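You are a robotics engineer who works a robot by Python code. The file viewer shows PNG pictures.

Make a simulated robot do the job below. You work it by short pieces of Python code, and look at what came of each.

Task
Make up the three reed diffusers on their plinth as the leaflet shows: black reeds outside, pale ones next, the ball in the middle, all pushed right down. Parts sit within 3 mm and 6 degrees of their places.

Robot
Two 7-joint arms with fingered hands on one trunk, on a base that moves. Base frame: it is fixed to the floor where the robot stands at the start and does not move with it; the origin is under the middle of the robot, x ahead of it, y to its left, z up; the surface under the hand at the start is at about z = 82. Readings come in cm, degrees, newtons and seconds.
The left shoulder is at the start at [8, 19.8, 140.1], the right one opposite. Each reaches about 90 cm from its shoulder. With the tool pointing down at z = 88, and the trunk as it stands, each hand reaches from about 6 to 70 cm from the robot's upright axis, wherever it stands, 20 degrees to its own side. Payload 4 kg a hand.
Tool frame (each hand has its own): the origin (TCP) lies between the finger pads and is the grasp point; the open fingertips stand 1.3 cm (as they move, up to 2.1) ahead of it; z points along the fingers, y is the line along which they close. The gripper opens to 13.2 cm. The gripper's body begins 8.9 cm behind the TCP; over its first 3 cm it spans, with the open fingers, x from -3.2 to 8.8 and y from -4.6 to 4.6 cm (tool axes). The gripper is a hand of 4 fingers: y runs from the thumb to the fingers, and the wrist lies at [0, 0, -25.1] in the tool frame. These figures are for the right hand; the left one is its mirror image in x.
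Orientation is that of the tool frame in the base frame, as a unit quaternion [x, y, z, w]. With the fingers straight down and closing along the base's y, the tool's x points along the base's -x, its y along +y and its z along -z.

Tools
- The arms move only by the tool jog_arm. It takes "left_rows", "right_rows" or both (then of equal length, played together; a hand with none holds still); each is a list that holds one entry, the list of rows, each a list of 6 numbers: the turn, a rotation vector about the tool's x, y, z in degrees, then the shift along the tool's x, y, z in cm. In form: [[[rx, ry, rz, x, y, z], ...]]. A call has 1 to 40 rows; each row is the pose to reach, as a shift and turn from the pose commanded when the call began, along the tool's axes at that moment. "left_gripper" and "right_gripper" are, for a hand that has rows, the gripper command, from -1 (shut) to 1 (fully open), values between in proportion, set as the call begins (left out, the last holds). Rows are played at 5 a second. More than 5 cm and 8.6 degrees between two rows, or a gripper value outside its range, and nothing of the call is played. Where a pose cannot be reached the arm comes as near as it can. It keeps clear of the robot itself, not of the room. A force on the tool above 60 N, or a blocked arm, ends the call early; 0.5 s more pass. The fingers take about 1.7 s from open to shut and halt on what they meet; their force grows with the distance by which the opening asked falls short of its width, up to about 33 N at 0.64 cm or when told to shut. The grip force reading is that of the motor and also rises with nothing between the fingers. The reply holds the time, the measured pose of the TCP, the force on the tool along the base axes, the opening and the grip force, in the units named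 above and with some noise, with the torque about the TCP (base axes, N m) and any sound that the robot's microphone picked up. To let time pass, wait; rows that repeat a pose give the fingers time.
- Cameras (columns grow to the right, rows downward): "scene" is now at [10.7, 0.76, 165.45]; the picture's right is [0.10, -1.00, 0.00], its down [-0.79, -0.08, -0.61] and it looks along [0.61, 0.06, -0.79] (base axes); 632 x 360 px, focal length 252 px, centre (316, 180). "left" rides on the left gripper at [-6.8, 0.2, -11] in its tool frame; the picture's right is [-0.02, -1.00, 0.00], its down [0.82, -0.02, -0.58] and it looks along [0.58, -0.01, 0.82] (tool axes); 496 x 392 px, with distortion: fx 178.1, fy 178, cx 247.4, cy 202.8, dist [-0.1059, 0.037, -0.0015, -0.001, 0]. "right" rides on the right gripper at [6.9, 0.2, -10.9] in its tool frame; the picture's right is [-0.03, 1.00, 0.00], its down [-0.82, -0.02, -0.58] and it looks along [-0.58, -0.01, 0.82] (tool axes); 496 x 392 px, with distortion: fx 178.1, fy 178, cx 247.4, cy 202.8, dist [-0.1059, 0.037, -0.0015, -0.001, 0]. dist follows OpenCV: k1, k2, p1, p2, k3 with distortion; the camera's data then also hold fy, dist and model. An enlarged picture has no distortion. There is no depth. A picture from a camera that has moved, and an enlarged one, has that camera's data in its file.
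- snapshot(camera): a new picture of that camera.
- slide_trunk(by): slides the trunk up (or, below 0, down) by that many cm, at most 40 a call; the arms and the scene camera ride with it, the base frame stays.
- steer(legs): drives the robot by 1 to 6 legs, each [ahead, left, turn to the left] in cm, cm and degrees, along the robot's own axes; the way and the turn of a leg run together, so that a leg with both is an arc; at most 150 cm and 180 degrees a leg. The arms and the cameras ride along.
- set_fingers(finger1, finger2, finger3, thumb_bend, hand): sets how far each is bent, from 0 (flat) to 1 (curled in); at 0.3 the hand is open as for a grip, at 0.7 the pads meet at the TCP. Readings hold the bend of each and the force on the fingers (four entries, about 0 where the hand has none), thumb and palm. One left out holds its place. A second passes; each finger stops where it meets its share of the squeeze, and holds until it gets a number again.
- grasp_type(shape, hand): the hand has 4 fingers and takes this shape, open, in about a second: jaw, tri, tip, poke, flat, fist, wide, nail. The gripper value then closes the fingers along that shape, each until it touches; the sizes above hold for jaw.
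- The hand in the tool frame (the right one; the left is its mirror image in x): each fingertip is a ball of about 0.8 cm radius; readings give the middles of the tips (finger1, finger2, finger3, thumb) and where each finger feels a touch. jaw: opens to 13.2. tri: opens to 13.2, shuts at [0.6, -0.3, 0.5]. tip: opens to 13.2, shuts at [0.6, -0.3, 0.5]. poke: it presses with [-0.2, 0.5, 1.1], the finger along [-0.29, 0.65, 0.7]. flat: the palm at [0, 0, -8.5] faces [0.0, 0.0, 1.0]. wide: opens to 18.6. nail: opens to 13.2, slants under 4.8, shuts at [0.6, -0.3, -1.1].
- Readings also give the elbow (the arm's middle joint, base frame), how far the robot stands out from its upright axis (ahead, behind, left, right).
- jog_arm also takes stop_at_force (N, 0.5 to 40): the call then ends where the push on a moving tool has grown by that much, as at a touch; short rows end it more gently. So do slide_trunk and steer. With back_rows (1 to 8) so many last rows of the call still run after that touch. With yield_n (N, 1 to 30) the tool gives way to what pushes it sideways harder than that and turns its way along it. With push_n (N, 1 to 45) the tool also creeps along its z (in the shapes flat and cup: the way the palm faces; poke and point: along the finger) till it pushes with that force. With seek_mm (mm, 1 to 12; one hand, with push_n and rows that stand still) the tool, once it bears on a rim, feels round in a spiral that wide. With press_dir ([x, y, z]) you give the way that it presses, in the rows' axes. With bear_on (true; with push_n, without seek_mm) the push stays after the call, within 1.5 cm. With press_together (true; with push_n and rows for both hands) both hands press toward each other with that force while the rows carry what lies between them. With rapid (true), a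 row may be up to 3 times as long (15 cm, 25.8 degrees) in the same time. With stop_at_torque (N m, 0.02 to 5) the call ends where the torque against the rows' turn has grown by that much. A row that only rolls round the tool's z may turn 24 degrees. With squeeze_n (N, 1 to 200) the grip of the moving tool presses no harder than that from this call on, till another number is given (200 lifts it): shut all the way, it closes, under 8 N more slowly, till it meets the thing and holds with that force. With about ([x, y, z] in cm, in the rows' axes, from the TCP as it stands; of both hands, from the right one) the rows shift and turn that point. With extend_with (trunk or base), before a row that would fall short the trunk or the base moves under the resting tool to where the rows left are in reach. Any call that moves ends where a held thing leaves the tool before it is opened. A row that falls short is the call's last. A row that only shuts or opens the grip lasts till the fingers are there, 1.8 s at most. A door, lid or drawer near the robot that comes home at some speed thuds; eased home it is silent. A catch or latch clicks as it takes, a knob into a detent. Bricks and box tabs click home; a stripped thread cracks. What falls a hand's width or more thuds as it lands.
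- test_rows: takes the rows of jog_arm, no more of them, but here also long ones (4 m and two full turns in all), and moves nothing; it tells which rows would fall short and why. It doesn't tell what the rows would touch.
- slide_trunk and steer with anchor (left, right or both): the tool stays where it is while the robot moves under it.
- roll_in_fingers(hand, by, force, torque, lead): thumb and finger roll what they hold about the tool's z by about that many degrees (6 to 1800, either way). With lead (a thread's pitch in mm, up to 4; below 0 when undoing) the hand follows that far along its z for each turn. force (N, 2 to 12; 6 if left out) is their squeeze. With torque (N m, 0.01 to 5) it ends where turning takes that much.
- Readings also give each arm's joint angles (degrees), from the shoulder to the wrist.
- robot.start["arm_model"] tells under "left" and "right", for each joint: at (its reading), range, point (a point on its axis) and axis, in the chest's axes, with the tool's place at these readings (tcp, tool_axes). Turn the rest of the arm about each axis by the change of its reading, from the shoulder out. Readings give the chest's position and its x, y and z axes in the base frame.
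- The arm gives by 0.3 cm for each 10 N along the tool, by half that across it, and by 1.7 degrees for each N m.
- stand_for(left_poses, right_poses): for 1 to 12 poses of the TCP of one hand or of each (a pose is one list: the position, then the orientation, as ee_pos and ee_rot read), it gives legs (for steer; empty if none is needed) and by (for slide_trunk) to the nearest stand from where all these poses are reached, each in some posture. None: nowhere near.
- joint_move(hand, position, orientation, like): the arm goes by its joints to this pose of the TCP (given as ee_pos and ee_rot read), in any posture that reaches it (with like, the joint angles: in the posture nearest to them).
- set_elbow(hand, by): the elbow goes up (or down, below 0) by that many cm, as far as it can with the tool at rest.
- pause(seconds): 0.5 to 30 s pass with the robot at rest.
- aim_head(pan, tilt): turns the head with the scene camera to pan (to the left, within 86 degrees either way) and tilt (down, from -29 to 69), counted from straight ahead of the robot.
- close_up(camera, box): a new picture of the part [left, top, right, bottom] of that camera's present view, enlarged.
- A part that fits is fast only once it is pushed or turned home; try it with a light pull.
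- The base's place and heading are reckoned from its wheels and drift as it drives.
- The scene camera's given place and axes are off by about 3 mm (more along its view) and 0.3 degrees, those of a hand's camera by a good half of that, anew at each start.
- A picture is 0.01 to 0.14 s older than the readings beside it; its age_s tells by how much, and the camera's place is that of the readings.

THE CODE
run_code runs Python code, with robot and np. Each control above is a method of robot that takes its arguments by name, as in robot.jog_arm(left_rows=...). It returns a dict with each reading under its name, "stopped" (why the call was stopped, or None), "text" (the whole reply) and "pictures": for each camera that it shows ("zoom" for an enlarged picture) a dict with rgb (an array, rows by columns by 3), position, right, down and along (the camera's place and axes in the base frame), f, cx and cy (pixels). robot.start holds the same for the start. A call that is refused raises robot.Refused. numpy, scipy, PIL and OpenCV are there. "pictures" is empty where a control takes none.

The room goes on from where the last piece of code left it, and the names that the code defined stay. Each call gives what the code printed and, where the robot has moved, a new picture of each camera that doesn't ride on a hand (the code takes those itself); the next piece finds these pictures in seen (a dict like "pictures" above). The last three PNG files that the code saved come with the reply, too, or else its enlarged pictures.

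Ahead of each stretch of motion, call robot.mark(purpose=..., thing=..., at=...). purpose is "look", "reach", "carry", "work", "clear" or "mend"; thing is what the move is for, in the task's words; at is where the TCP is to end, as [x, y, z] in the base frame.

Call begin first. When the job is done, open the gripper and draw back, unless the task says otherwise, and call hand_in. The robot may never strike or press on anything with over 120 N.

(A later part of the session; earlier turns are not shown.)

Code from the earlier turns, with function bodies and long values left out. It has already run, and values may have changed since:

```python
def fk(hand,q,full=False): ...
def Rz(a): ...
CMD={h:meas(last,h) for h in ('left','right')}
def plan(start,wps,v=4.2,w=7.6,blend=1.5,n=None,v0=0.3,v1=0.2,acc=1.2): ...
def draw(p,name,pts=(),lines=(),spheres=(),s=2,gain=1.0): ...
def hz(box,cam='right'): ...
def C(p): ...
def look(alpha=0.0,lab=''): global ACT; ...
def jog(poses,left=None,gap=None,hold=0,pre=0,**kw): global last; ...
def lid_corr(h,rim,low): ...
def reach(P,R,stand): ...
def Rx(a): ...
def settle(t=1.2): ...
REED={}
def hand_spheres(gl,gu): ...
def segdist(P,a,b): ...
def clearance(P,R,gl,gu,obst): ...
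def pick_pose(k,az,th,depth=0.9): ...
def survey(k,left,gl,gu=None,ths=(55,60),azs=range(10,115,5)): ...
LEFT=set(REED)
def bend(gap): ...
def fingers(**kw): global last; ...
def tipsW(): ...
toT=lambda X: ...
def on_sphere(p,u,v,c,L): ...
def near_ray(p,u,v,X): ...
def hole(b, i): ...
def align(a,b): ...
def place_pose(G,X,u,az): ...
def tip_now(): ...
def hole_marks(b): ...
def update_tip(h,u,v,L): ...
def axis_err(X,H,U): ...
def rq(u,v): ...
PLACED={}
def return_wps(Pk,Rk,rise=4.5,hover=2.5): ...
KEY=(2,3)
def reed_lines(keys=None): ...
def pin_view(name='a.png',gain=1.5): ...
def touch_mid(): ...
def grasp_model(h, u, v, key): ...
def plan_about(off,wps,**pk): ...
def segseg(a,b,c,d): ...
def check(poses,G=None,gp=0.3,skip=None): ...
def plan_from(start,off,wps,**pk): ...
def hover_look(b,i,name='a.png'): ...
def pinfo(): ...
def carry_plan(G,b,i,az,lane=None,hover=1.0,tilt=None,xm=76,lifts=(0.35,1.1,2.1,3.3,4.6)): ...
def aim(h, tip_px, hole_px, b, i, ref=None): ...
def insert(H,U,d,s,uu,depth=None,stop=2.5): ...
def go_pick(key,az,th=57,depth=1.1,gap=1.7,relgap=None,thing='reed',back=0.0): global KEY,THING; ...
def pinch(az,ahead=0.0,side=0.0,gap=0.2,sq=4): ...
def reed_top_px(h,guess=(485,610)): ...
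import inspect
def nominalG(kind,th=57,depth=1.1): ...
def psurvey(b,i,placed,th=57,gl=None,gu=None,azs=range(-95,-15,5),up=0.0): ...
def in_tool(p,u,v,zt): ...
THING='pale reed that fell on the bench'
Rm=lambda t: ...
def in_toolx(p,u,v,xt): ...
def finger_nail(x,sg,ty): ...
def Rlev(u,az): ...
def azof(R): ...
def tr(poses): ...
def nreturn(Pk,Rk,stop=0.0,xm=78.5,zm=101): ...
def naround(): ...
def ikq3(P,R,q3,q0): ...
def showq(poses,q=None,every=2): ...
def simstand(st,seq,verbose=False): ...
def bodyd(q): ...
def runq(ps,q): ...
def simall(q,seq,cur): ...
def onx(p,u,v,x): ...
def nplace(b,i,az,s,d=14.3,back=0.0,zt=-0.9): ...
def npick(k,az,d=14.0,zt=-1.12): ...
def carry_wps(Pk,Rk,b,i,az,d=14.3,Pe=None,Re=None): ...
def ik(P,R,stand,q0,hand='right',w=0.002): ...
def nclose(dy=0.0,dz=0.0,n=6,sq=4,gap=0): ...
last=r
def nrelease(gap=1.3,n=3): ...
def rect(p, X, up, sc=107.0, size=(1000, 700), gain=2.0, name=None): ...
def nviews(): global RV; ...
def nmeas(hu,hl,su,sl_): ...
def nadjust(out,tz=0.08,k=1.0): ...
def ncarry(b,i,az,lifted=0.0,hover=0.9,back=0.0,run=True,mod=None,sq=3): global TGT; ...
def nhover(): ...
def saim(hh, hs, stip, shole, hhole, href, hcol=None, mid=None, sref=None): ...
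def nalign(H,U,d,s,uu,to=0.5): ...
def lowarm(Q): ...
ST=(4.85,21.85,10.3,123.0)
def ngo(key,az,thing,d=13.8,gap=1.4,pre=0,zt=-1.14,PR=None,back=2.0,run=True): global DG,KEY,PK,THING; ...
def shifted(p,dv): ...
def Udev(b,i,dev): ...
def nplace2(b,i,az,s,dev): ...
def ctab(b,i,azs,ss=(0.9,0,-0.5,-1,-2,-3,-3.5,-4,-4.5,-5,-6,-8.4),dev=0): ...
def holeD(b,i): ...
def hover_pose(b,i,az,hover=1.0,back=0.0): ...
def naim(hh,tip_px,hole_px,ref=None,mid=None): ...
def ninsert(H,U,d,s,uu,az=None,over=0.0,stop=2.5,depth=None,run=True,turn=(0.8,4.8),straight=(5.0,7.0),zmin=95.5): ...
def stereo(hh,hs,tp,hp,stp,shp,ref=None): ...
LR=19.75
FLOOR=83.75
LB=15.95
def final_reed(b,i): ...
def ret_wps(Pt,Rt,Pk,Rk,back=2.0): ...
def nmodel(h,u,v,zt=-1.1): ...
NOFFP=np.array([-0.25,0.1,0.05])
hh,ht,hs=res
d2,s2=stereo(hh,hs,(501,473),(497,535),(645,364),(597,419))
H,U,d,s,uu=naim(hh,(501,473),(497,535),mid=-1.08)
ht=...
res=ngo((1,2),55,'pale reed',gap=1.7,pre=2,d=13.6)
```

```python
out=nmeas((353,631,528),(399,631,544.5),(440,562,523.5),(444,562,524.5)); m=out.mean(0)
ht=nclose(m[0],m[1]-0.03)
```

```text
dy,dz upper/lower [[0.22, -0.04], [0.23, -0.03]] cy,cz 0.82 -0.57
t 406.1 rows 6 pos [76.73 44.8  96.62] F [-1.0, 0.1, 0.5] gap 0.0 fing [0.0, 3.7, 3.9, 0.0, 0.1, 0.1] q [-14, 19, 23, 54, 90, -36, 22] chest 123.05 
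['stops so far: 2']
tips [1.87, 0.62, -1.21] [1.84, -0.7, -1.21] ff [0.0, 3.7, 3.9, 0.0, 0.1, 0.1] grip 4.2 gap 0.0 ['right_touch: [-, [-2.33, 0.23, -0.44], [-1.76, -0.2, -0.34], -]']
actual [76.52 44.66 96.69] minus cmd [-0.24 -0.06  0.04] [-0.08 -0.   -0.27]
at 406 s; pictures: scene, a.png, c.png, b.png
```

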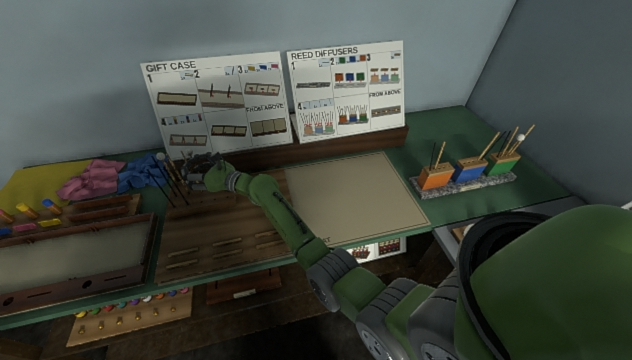

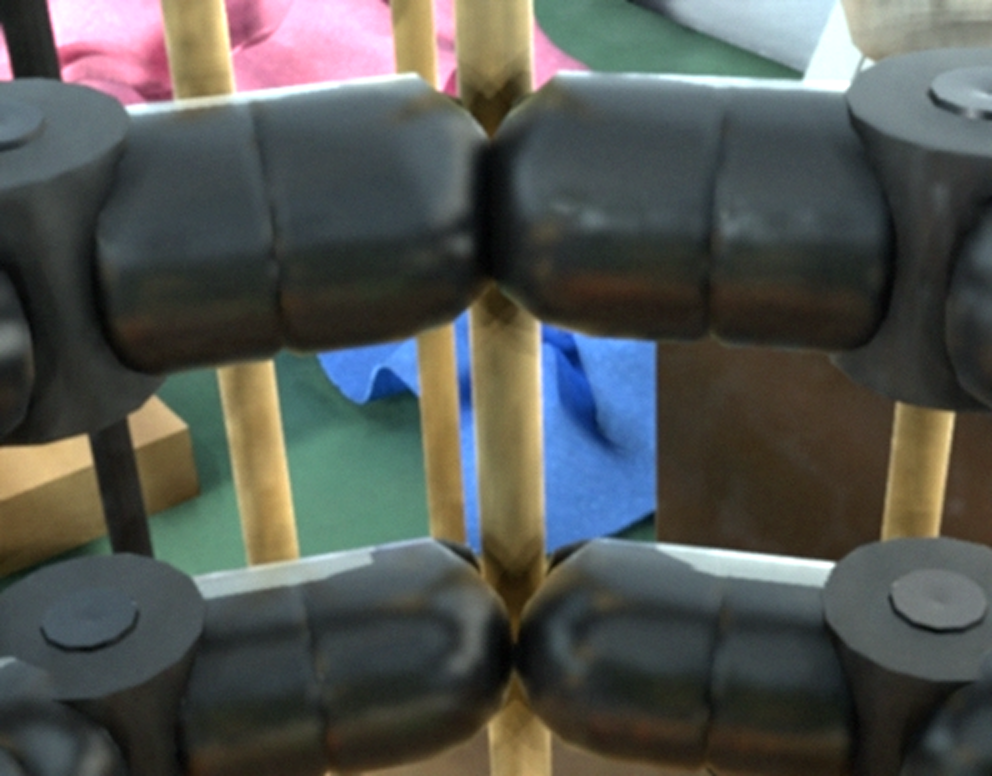

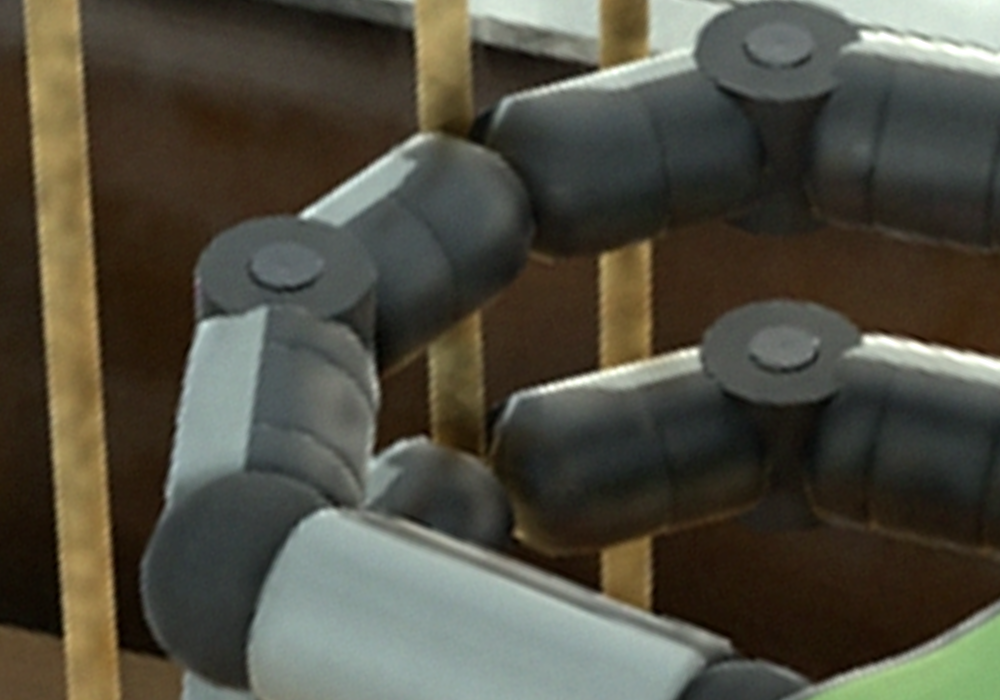

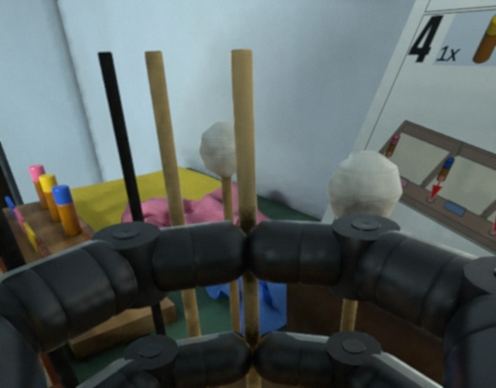

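```python
Pn,Rn=nadjust(np.array([[0.0,0.87],[0.03,0.70]]),tz=0.03)
robot.mark(purpose='mend',thing='pale reed',at=Pn.tolist())
r=jog(plan(CMD['right'],[(Pn,Rn)],n=3),gap=1.4,pre=2); settle(); look(0,'adj'); h,hs=nviews()
```

```text
shift [-0.05  0.02  0.75] tilt [-0.5  2.7]
t 408.2 rows 5 pos [77.21 45.48 96.58] F [0.1, -0.7, 0.4] gap 1.24 fing [0.0, 0.1, 0.1, 0.1, 0.0, 0.0] q [-14, 20, 25, 51, 84, -37, 26] chest 123.05 
['stops so far: 2']
actual [77.1  45.43 96.48] minus cmd [-0.1   0.11 -0.12] [-0.   -0.22 -0.28]
at 408 s; pictures: scene, a.png, c.png
```

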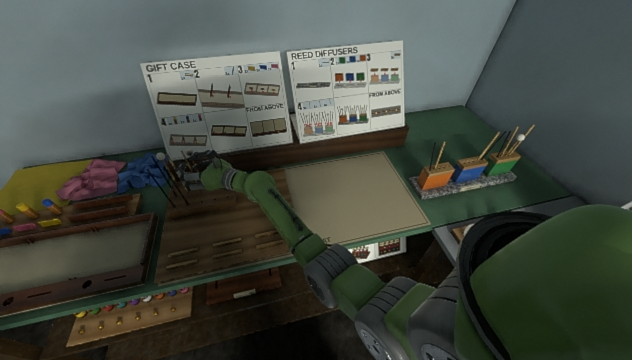

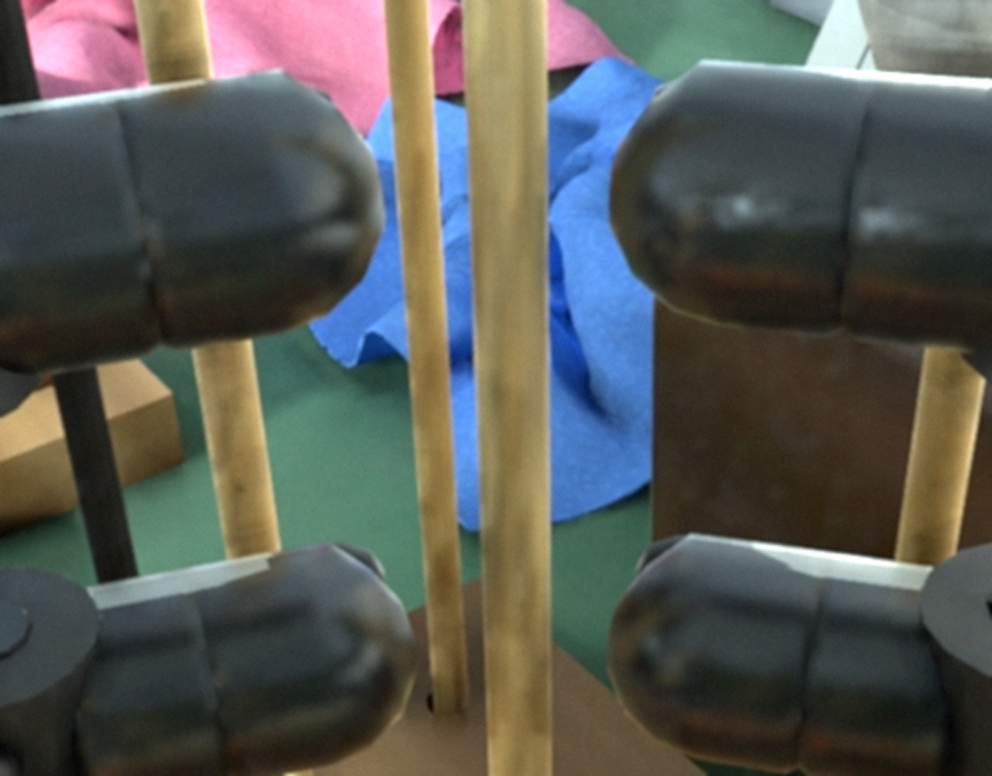

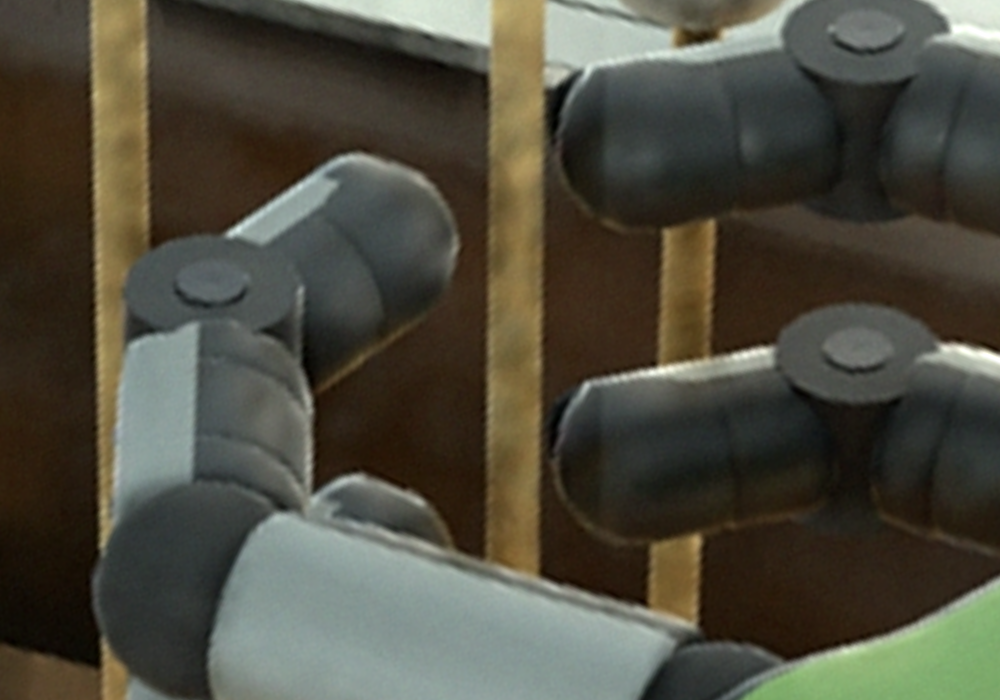

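```python
out=nmeas((383,611,510),(415,610,518.5),(458,557,515.5),(455,555,513)); m=out.mean(0)
ht=nclose(m[0],m[1]-0.02)
```

```text
dy,dz upper/lower [[0.08, -0.01], [0.05, -0.07]] cy,cz 0.84 -0.55
t 410.0 rows 6 pos [77.17 45.41 96.66] F [-0.4, 0.1, -0.2] gap 0.18 fing [2.8, 3.1, 3.9, 0.0, 2.4, 0.0] q [-14, 20, 25, 51, 84, -37, 26] chest 123.05 
['stops so far: 2']
tips [1.83, 0.91, -1.11] [1.81, -0.89, -1.1] ff [2.8, 3.1, 3.9, 0.0, 2.4, 0.0] grip 3.9 gap 0.18 ['right_touch: [[1.92, 0.3, -1.12], [-1.84, 0.21, -1.07], [-1.89, -0.32, -1.08], [1.78, -0.22, -1.03]]']
actual [77.04 45.24 96.65] minus cmd [-0.17 -0.    0.05] [ 0.04 -0.13 -0.3 ]
at 410 s; pictures: scene, a.png, c.png, b.png
```

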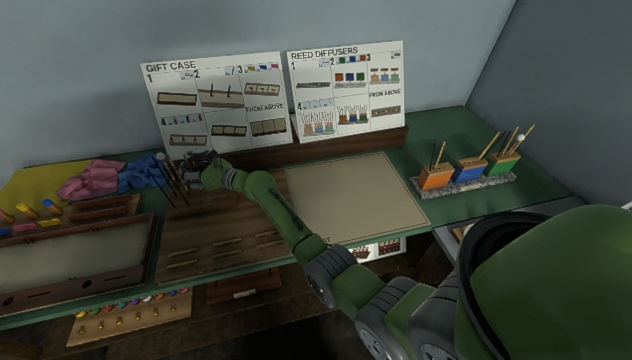

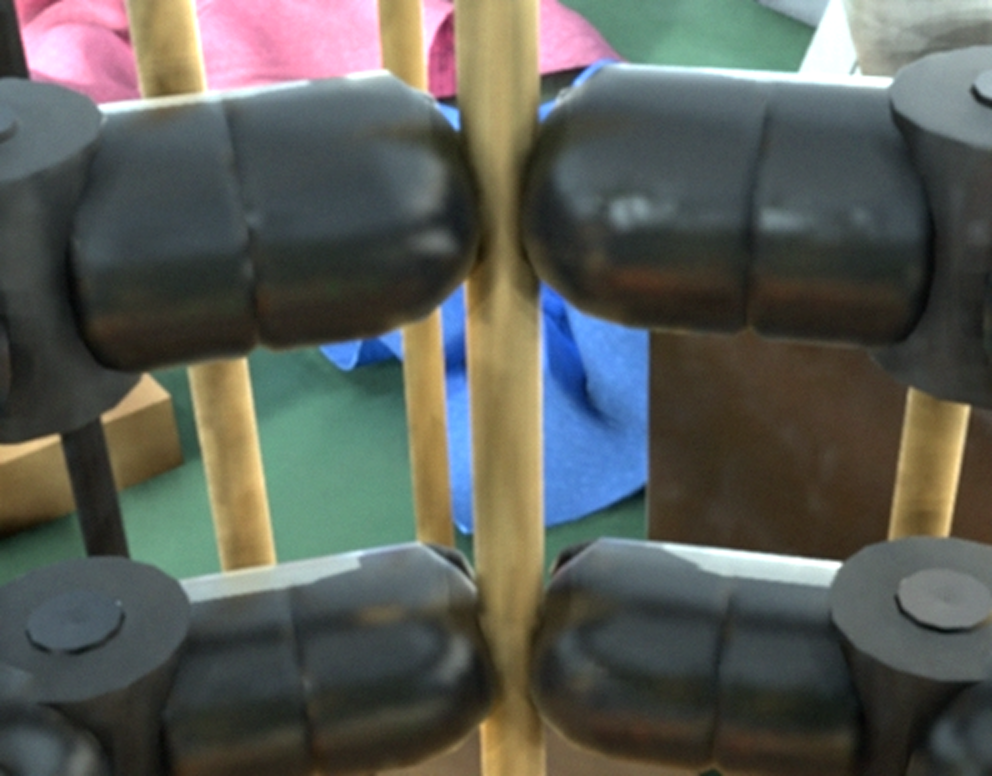

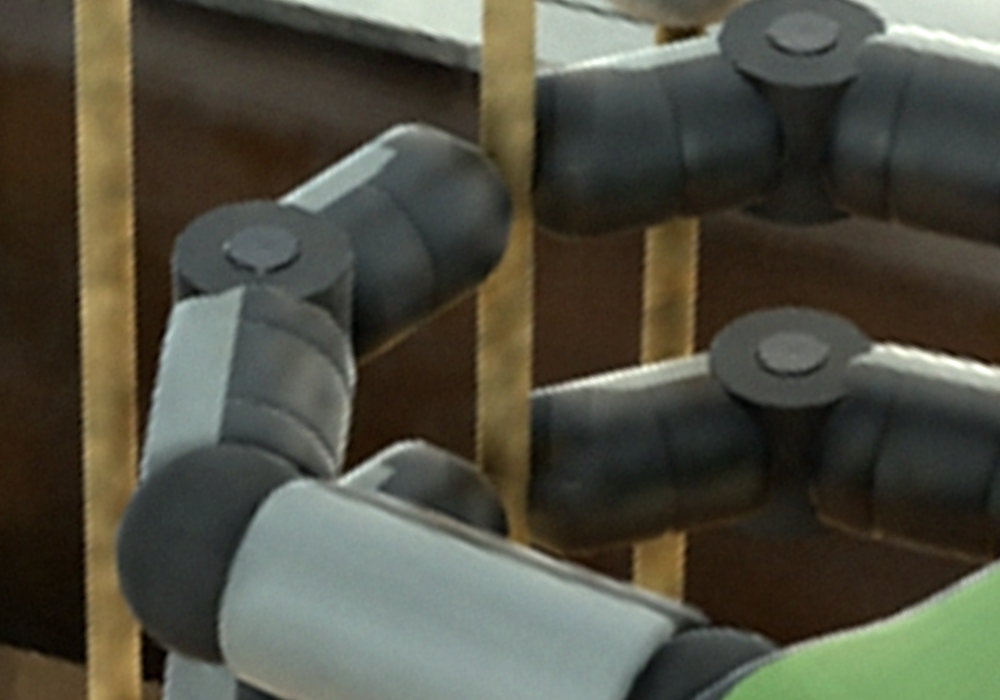

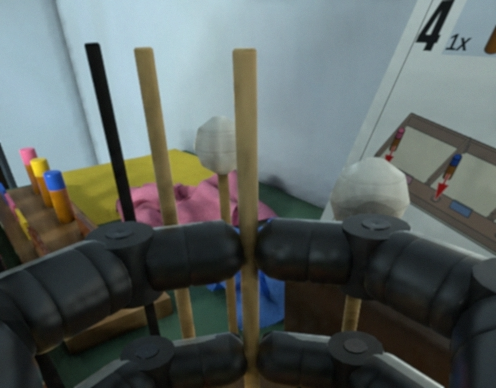

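```python
def nmodel(h,u,v,zt=-1.1):
    top=in_tool(h,u,v,zt); L=LB if REED[KEY]['kind']=='O' else LR
    tip=np.array([top[0]-L,-0.08+(-0.08-top[1])*(L-top[0])/top[0],zt]); print('top',top,'tip',tip); return dict(top=top,tip=tip,L=L,mid=zt)
G=nmodel(ht,490,100,zt=-1.05); DEV=0.0
ctab('M',1,(-10,-15,-20))
res=ncarry('M',1,-16,hover=0.8,sq=4)
```

```text
top [ 6.15  0.01 -1.05] tip [-13.6   -0.27  -1.05]
   -10 0 [2.56, 2.23, 2.12, 2.03, 1.82, 1.61, 1.51, 1.41, 1.31, 1.21, 1.01, 0.58]
   -15 0 [2.75, 2.43, 2.33, 2.22, 2.02, 1.82, 1.72, 1.62, 1.52, 1.43, 1.24, 0.83]
   -20 0 [2.95, 2.65, 2.54, 2.44, 2.24, 2.05, 1.95, 1.85, 1.76, 1.67, 1.49, 1.09]
32 rows; hand (np.float64(0.71), 1, "((2, 2), 'lo1_0')") reed (np.float64(2.66), 0, '(2, 2)') every row is in reach
body 15.5 err 0.0 [ 69   6  40  65  85 -54  37]
t 417.5 rows 33 pos [ 63.78 -42.82 106.27] F [0.3, 0.2, 0.1] gap 0.22 fing [3.3, 2.6, 2.5, 0.0, 3.3, 0.0] q [70, 5, 42, 65, 85, -54, 37] chest 123.0 
['stops so far: 2']
tips [1.83, 0.91, -1.11] [1.96, -0.85, -1.23] ff [3.3, 2.6, 2.5, 0.0, 3.3, 0.0] grip 3.8 gap 0.22 ['right_touch: [[1.86, 0.35, -1.12], [-1.82, 0.2, -1.17], [-1.89, -0.3, -1.07], [1.82, -0.2, -1.14]]']
actual [ 63.71 -42.79 106.25] minus cmd [-0.2   0.02  0.09] [ 0.02  0.04 -0.  ]
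at 418 s; pictures: scene, a.png, b.png, c.png
```

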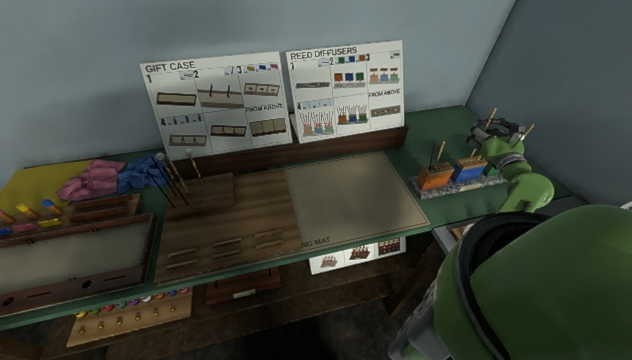

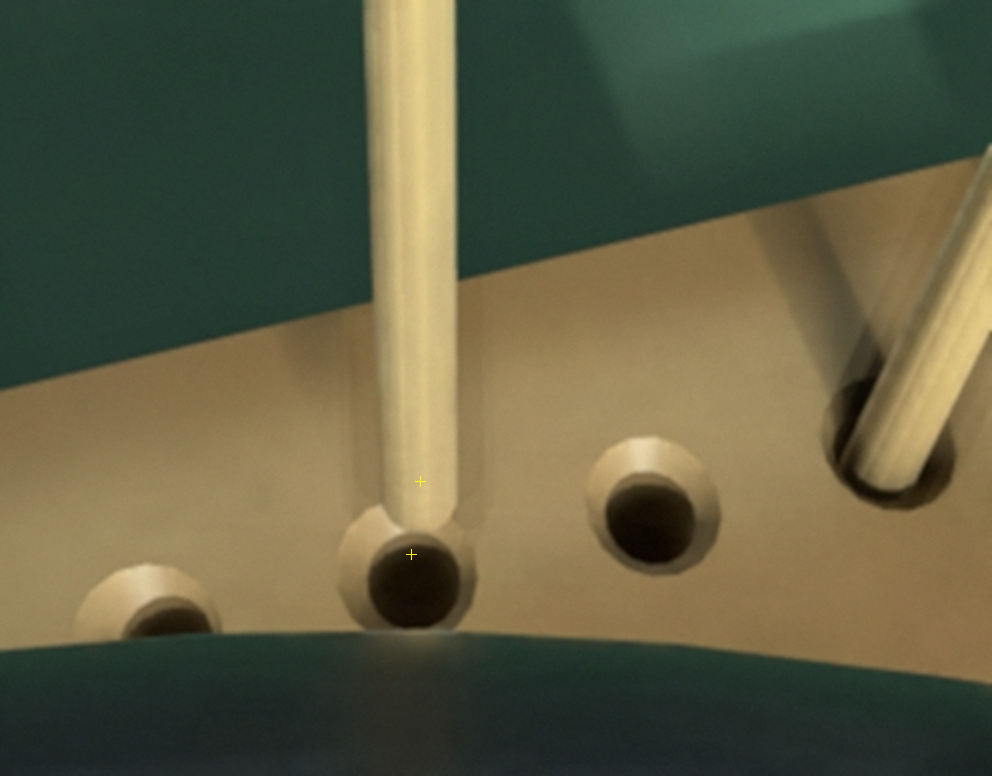

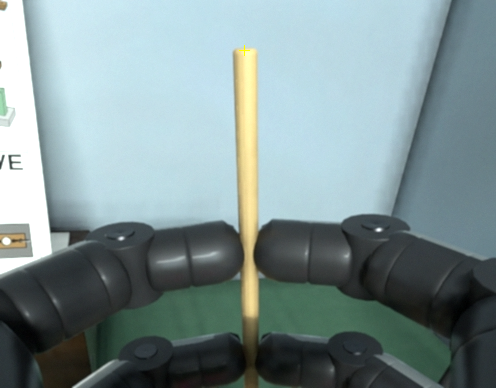

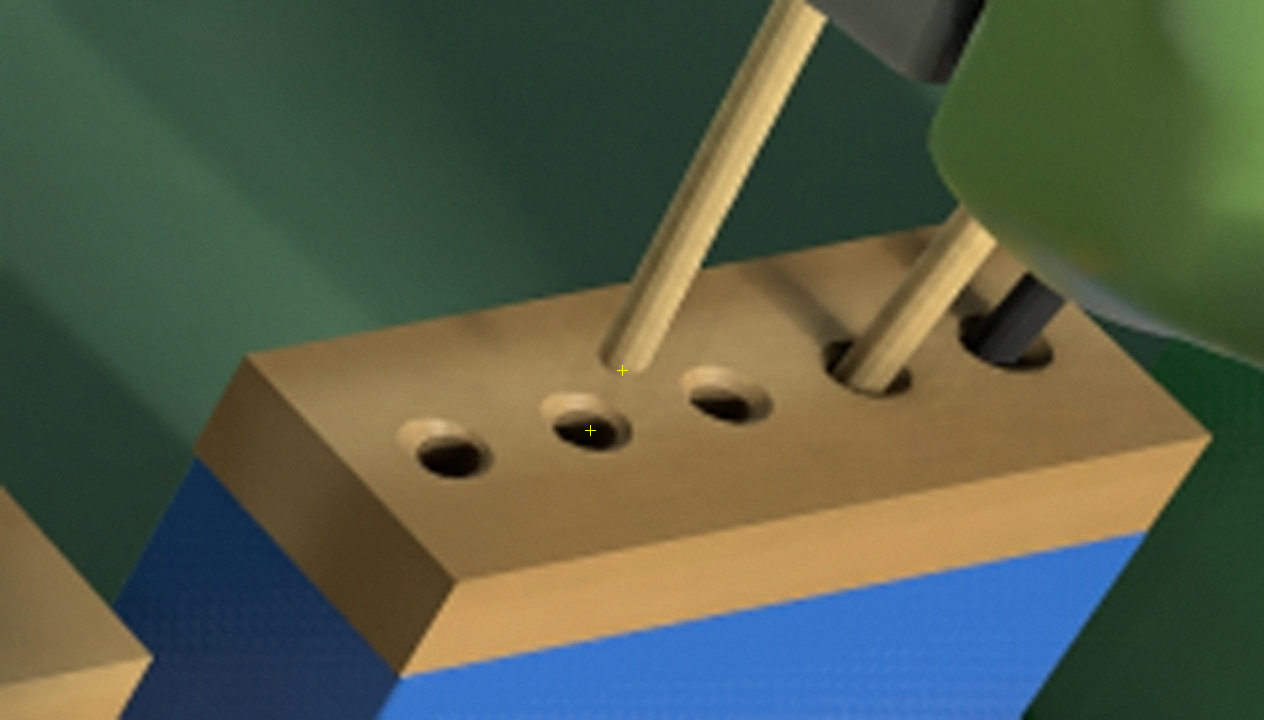

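```python
hh,ht,hs=res
d2,s2=stereo(hh,hs,(421,508),(408,569),(623,359),(586,421))
H,U,d,s,uu=naim(hh,(421,508),(408,569),mid=-1.1)
if np.linalg.norm(d-d2)<0.15 and np.linalg.norm(d)<0.4: ht=ninsert(H,U,(d+d2)/2,(s+s2)/2,uu,over=0.0,zmin=94.8)
```

```text
stereo corr [ 0.05 -0.01  0.  ] height 0.92 [0.03 0.03]
lid [ 62.62 -45.52  91.85] tip in tool [-13.6   -0.27  -1.21] corr [ 0.04  0.01 -0.  ] tool [ 0.   -0.03  0.04] height 0.83 angle off [-0.06 -0.53  0.06]
cut at depth 4.9
15 rows; hand (np.float64(1.27), 14, "(('M', -1), 'up1_0')") reed (9,) every row is in reach
body 19.0 err 0.0 low 94.9
t 421.0 rows 15 pos [ 63.66 -43.38 100.6 ] F [-0.4, 0.4, 0.3] gap 0.22 fing [3.5, 2.4, 2.7, 0.0, 3.2, 0.0] q [70, 7, 34, 62, 93, -52, 24] chest 123.0 
['stops so far: 2']
actual [ 63.61 -43.29 100.59] minus cmd [-0.22  0.1   0.04] [-0.08  0.07 -0.04]
tip now [ 62.59 -44.33  87.01] top [ 62.58 -42.23 106.65]
tips [1.83, 0.91, -1.11] [1.96, -0.85, -1.23] ff [3.5, 2.4, 2.7, 0.0, 3.2, 0.0] grip 4.0 gap 0.22 ['right_touch: [[1.89, 0.33, -1.13], [-1.84, 0.17, -1.05], [-1.88, -0.34, -1.03], [1.82, -0.19, -1.18]]']
at 421 s; pictures: scene, b.png, a.png
```

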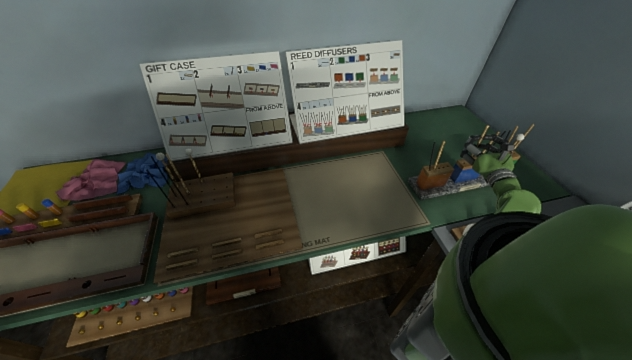

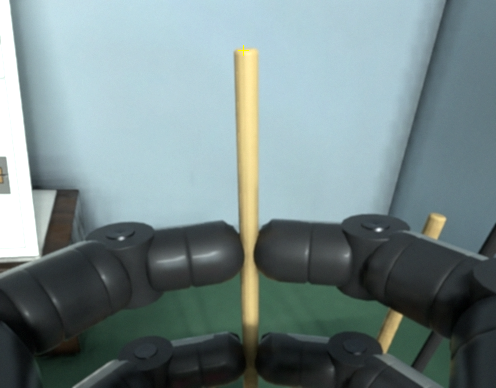

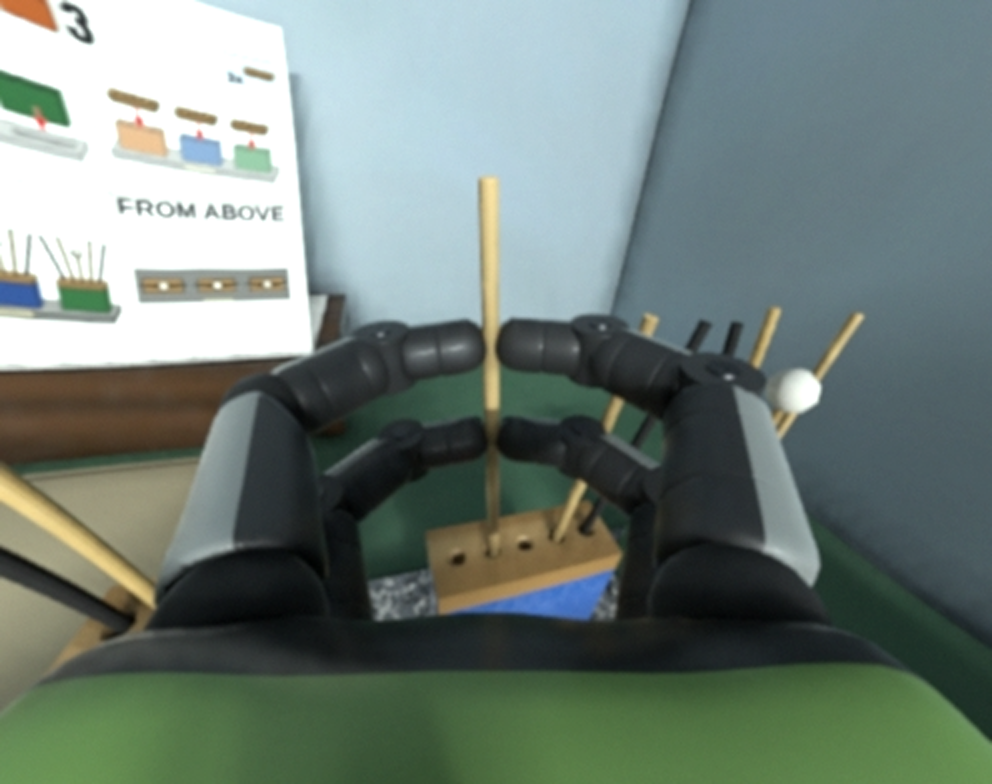

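```python
def lowarm(Q):
    z=[]
    for q in Q:
        pts=fk('right',q,True)[2]; W=np.array([Rz(ST[2])@p+np.array([ST[0],ST[1],ST[3]]) for p in pts[3:]])
        S=np.concatenate([W[j]+np.linspace(0,1,8)[:,None]*(W[j+1]-W[j]) for j in range(3)])
        z.append(min([w[2]+np.interp(w[1],[-27,-21,-14,-10],[0,4,5,30]) for w in S]))
    return np.array(z)
Pt,Rt=CMD['right']; H,U=hole('M',1); rest=(tip_now()[2]-FLOOR)/U[2]
poses=[(Pt-U*x,Rt) for x in np.r_[0.25,np.arange(0.7,rest-0.4,0.5),rest-0.25,rest]]
Q,e,bd=runq(poses,np.array(last['right_joint angles'])); print(np.round(lowarm(Q),1)); c=check(poses,None,0.25)
if lowarm(Q).min()>94.3 and c[0]>0 and c[2]:
    r=jog(poses,stop_at_force=2.5); settle(); look(0,'down'); print('top',ACT[0]+ACT[1]@G['top']); pinfo()
    ht=hz([205,70,285,232]); draw(C(ht),'b.png',gain=1.6,pts=[ACT[0]+ACT[1]@G['top']],s=1)
```

```text
[97.  96.7 96.3 96.  95.6 95.3 95.  94.9]
8 rows; hand (np.float64(0.68), 7, "(('M', -1), 'up1_0')") reed (9,) every row is in reach
t 423.1 rows 8 pos [ 63.53 -43.51  97.27] F [0.0, -0.1, -0.4] gap 0.21 fing [3.2, 2.5, 2.8, 0.0, 3.1, 0.1] q [70, 9, 29, 60, 98, -52, 17] chest 123.0 
['stops so far: 2']
actual [ 63.56 -43.63  97.3 ] minus cmd [-0.27  0.1   0.01] [-0.06  0.07 -0.07]
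top [ 62.53 -42.58 103.36]
tips [1.83, 0.91, -1.11] [1.91, -0.91, -1.22] ff [3.2, 2.5, 2.8, 0.0, 3.1, 0.1] grip 3.7 gap 0.21 ['right_touch: [[1.96, 0.33, -1.06], [-1.75, 0.14, -1.16], [-1.9, -0.29, -1.07], [1.81, -0.2, -1.18]]']
at 423 s; pictures: scene, b.png
```

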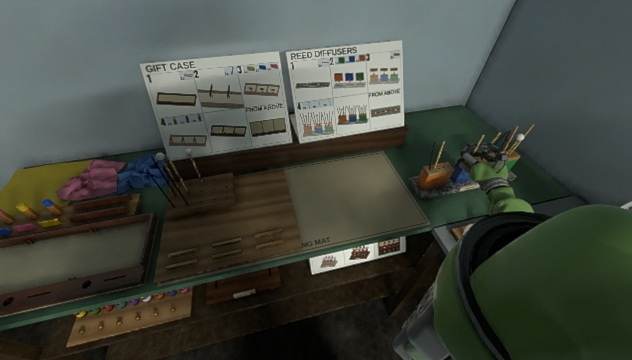

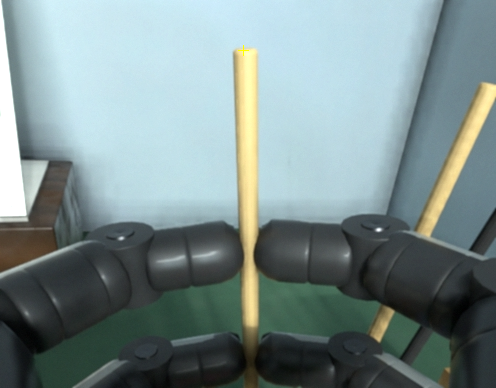

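```python
PLACED[('M',1)]=final_reed('M',1)
_s=inspect.getsource(ngo).replace("lowarm(Q).min()<95","lowarm(Q).min()<94.3"); exec(_s)
NOFFK=np.array([-0.13,0.09,0.0])
res=ngo((0,1),54,'black reed',gap=1.6,pre=2,d=13.7)
```

```text
31 rows; hand (np.float64(0.33), 0, "(('M', 1), 'lo-1_0')") reed (9,) every row is in reach
body 11.2 err 0.0 low 95.0 [-21  12  28  57  79 -28  26]
t 431.7 rows 34 pos [71.83 48.95 96.6 ] F [0.0, 0.7, 0.4] gap 1.47 fing [0.0, 0.1, 0.0, 0.0, 0.0, 0.1] q [-21, 12, 28, 58, 79, -28, 26] chest 123.01 
['stops so far: 2']
actual [71.76 49.1  96.68] minus cmd [-0.08  0.1  -0.07] [ 0.12 -0.06  0.11]
target in tool [ 0.11 -0.1   0.  ] act-cmd [-0.05  0.03 -0.11]
at 432 s; pictures: scene, a.png, c.png
```

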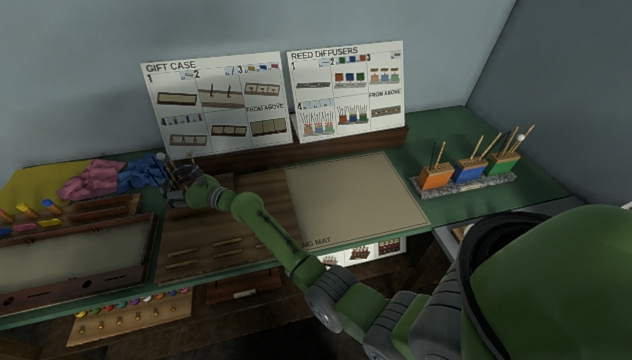

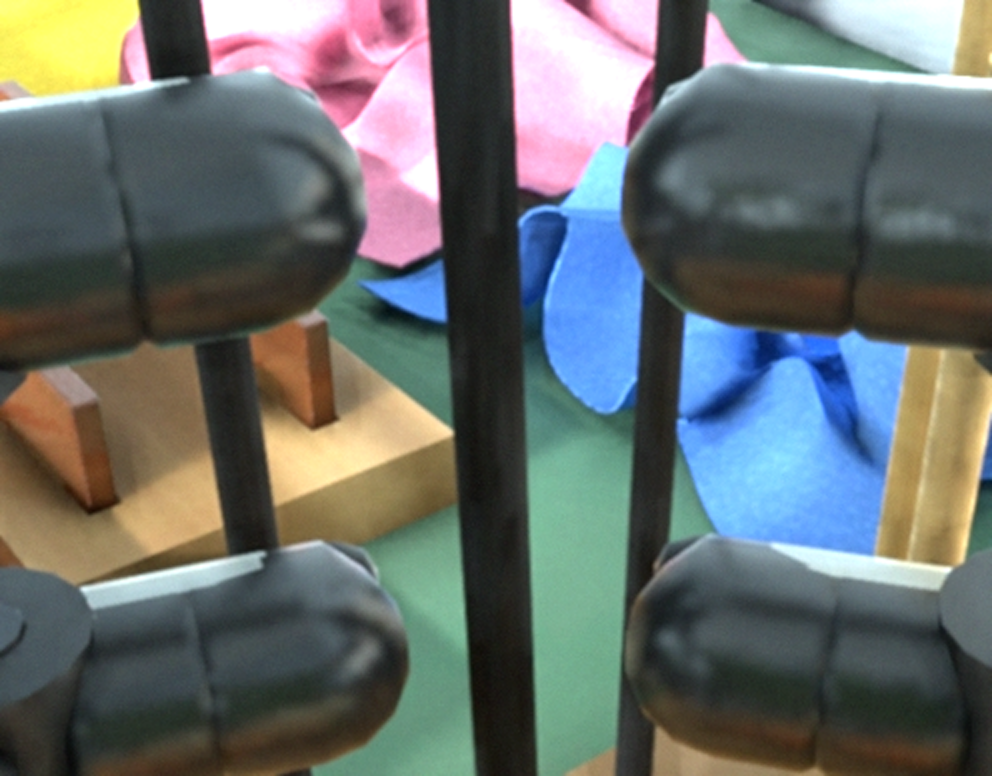

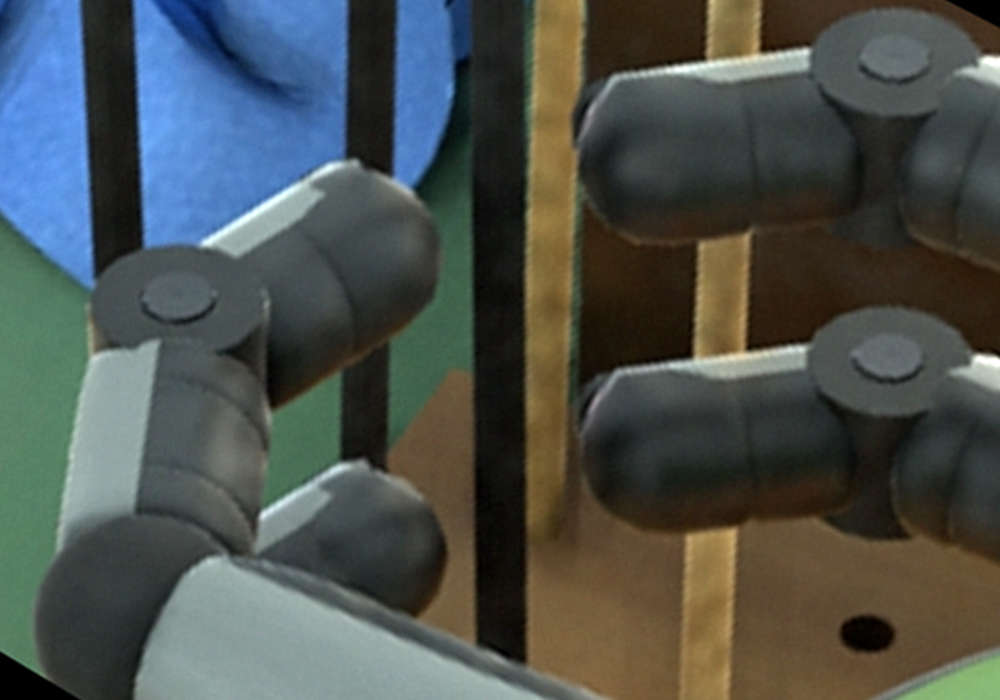

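```python
import inspect
g=globals()
print(KEY,LEFT,list(PLACED),DEV,NOFFK,NOFFP,THING,ST)
for k in LEFT: print(k,REED[k])
look(0,'again'); h,hs=nviews()
```

```text
(0, 1) {(0, 1), (0, 0), (1, 1), (2, 0), (2, 2), (1, 0)} [('R', 0), ('R', -1), ('L', 1), ('L', 2), ('R', 1), ('R', 2), ('M', -2), ('M', -1), ('M', 1)] 0.0 [-0.13  0.09  0.  ] [-0.25  0.1   0.05] black reed (4.85, 21.85, 10.3, 123.0)
(0, 1) {'kind': 'B', 'top': array([ 70.95,  48.25, 102.8 ]), 'base': array([71.2 , 48.02, 86.1 ])}
(0, 0) {'kind': 'B', 'top': array([ 70.88,  52.23, 102.8 ]), 'base': array([71.15, 51.97, 86.1 ])}
(1, 1) {'kind': 'P', 'top': array([ 76.28,  48.27, 102.8 ]), 'base': array([75.72, 48.09, 86.1 ])}
(2, 0) {'kind': 'O', 'top': array([80.56, 52.2 , 99.  ]), 'base': array([80.16, 52.14, 86.1 ])}
(2, 2) {'kind': 'O', 'top': array([80.72, 44.22, 99.  ]), 'base': array([80.28, 44.14, 86.1 ])}
(1, 0) {'kind': 'B', 'top': array([ 76.15,  52.11, 102.8 ]), 'base': array([75.65, 52.08, 86.1 ])}
actual [71.76 49.1  96.68] minus cmd [-0.08  0.1  -0.07] [ 0.12 -0.06  0.11]
at 432 s; pictures: a.png, c.png
```

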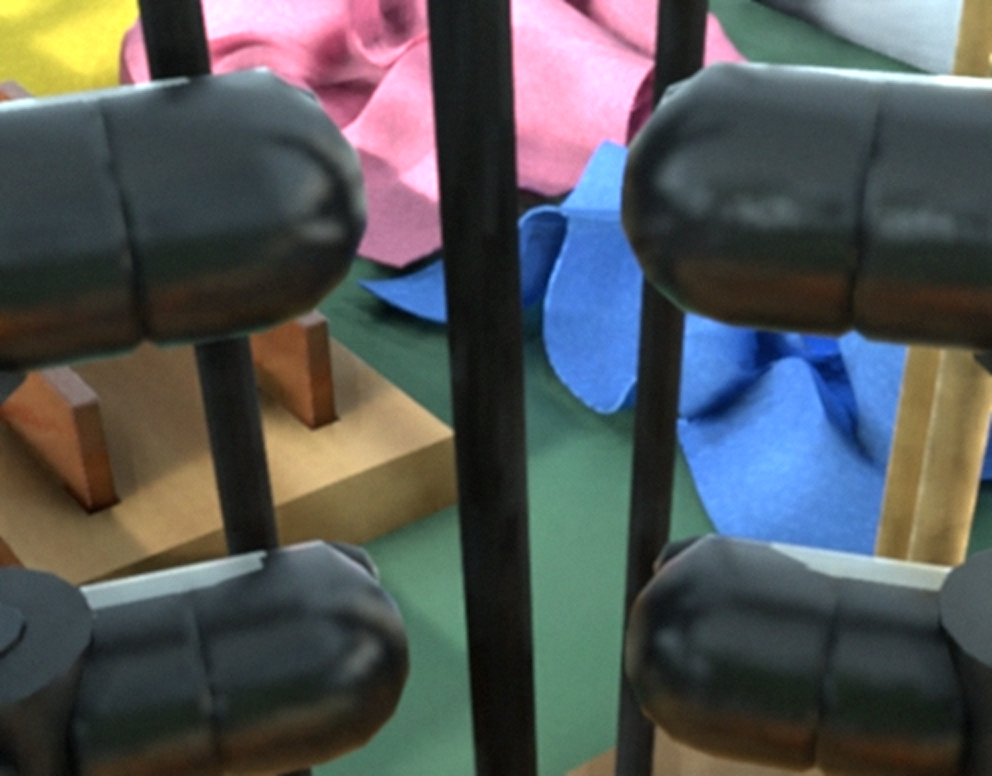

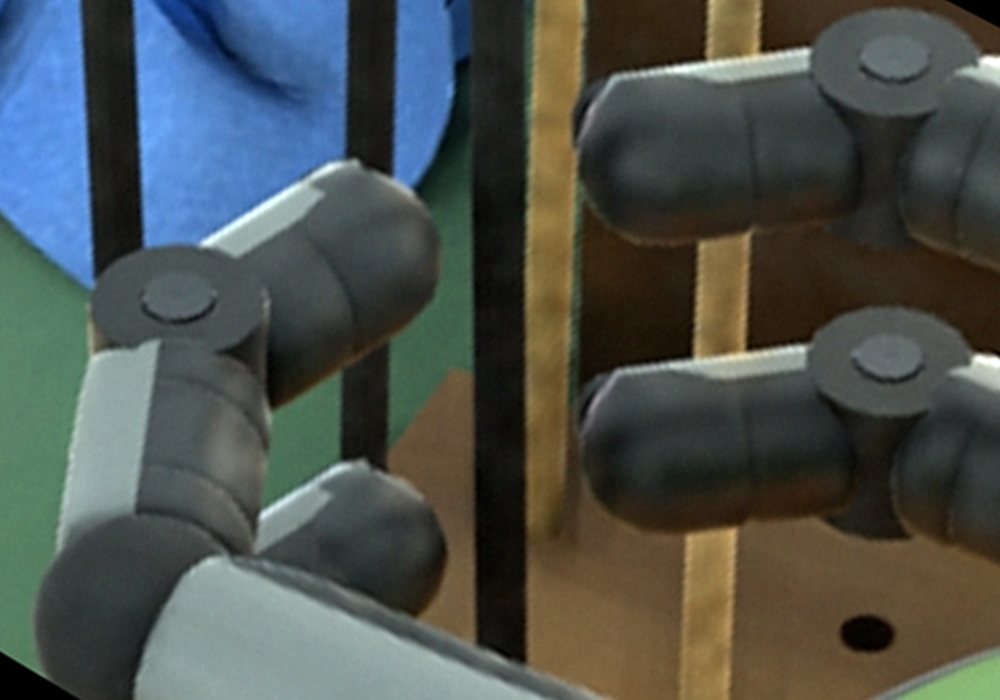

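```python
out=nmeas((366,622,479),(409,627,503),(440,578,499),(446,582,501))
m=out.mean(0); print(m)
```

```text
dy,dz upper/lower [[-0.09, 0.02], [-0.12, 0.04]] cy,cz 0.89 -0.46
[-0.1   0.03]
at 432 s; pictures: none, as the robot has not moved
```

```python
robot.mark(purpose='reach',thing=THING,at=CMD['right'][0].tolist())
ht=nclose(-0.1,0.0)
```

```text
t 433.0 rows 6 pos [71.8  48.99 96.6 ] F [-0.3, 0.2, -0.1] gap 0.21 fing [3.3, 3.1, 4.0, 0.0, 2.4, 0.0] q [-21, 12, 28, 58, 79, -28, 26] chest 123.01 
['stops so far: 2']
tips [1.78, 0.8, -1.13] [1.96, -0.91, -1.04] ff [3.3, 3.1, 4.0, 0.0, 2.4, 0.0] grip 3.7 gap 0.21 ['right_touch: [[1.84, 0.21, -1.18], [-1.77, 0.26, -1.16], [-1.88, -0.19, -1.16], [2.05, -0.35, -1.16]]']
actual [71.73 49.15 96.67] minus cmd [-0.03  0.09 -0.08] [ 0.14 -0.04  0.12]
at 433 s; pictures: scene, a.png, c.png, b.png
```

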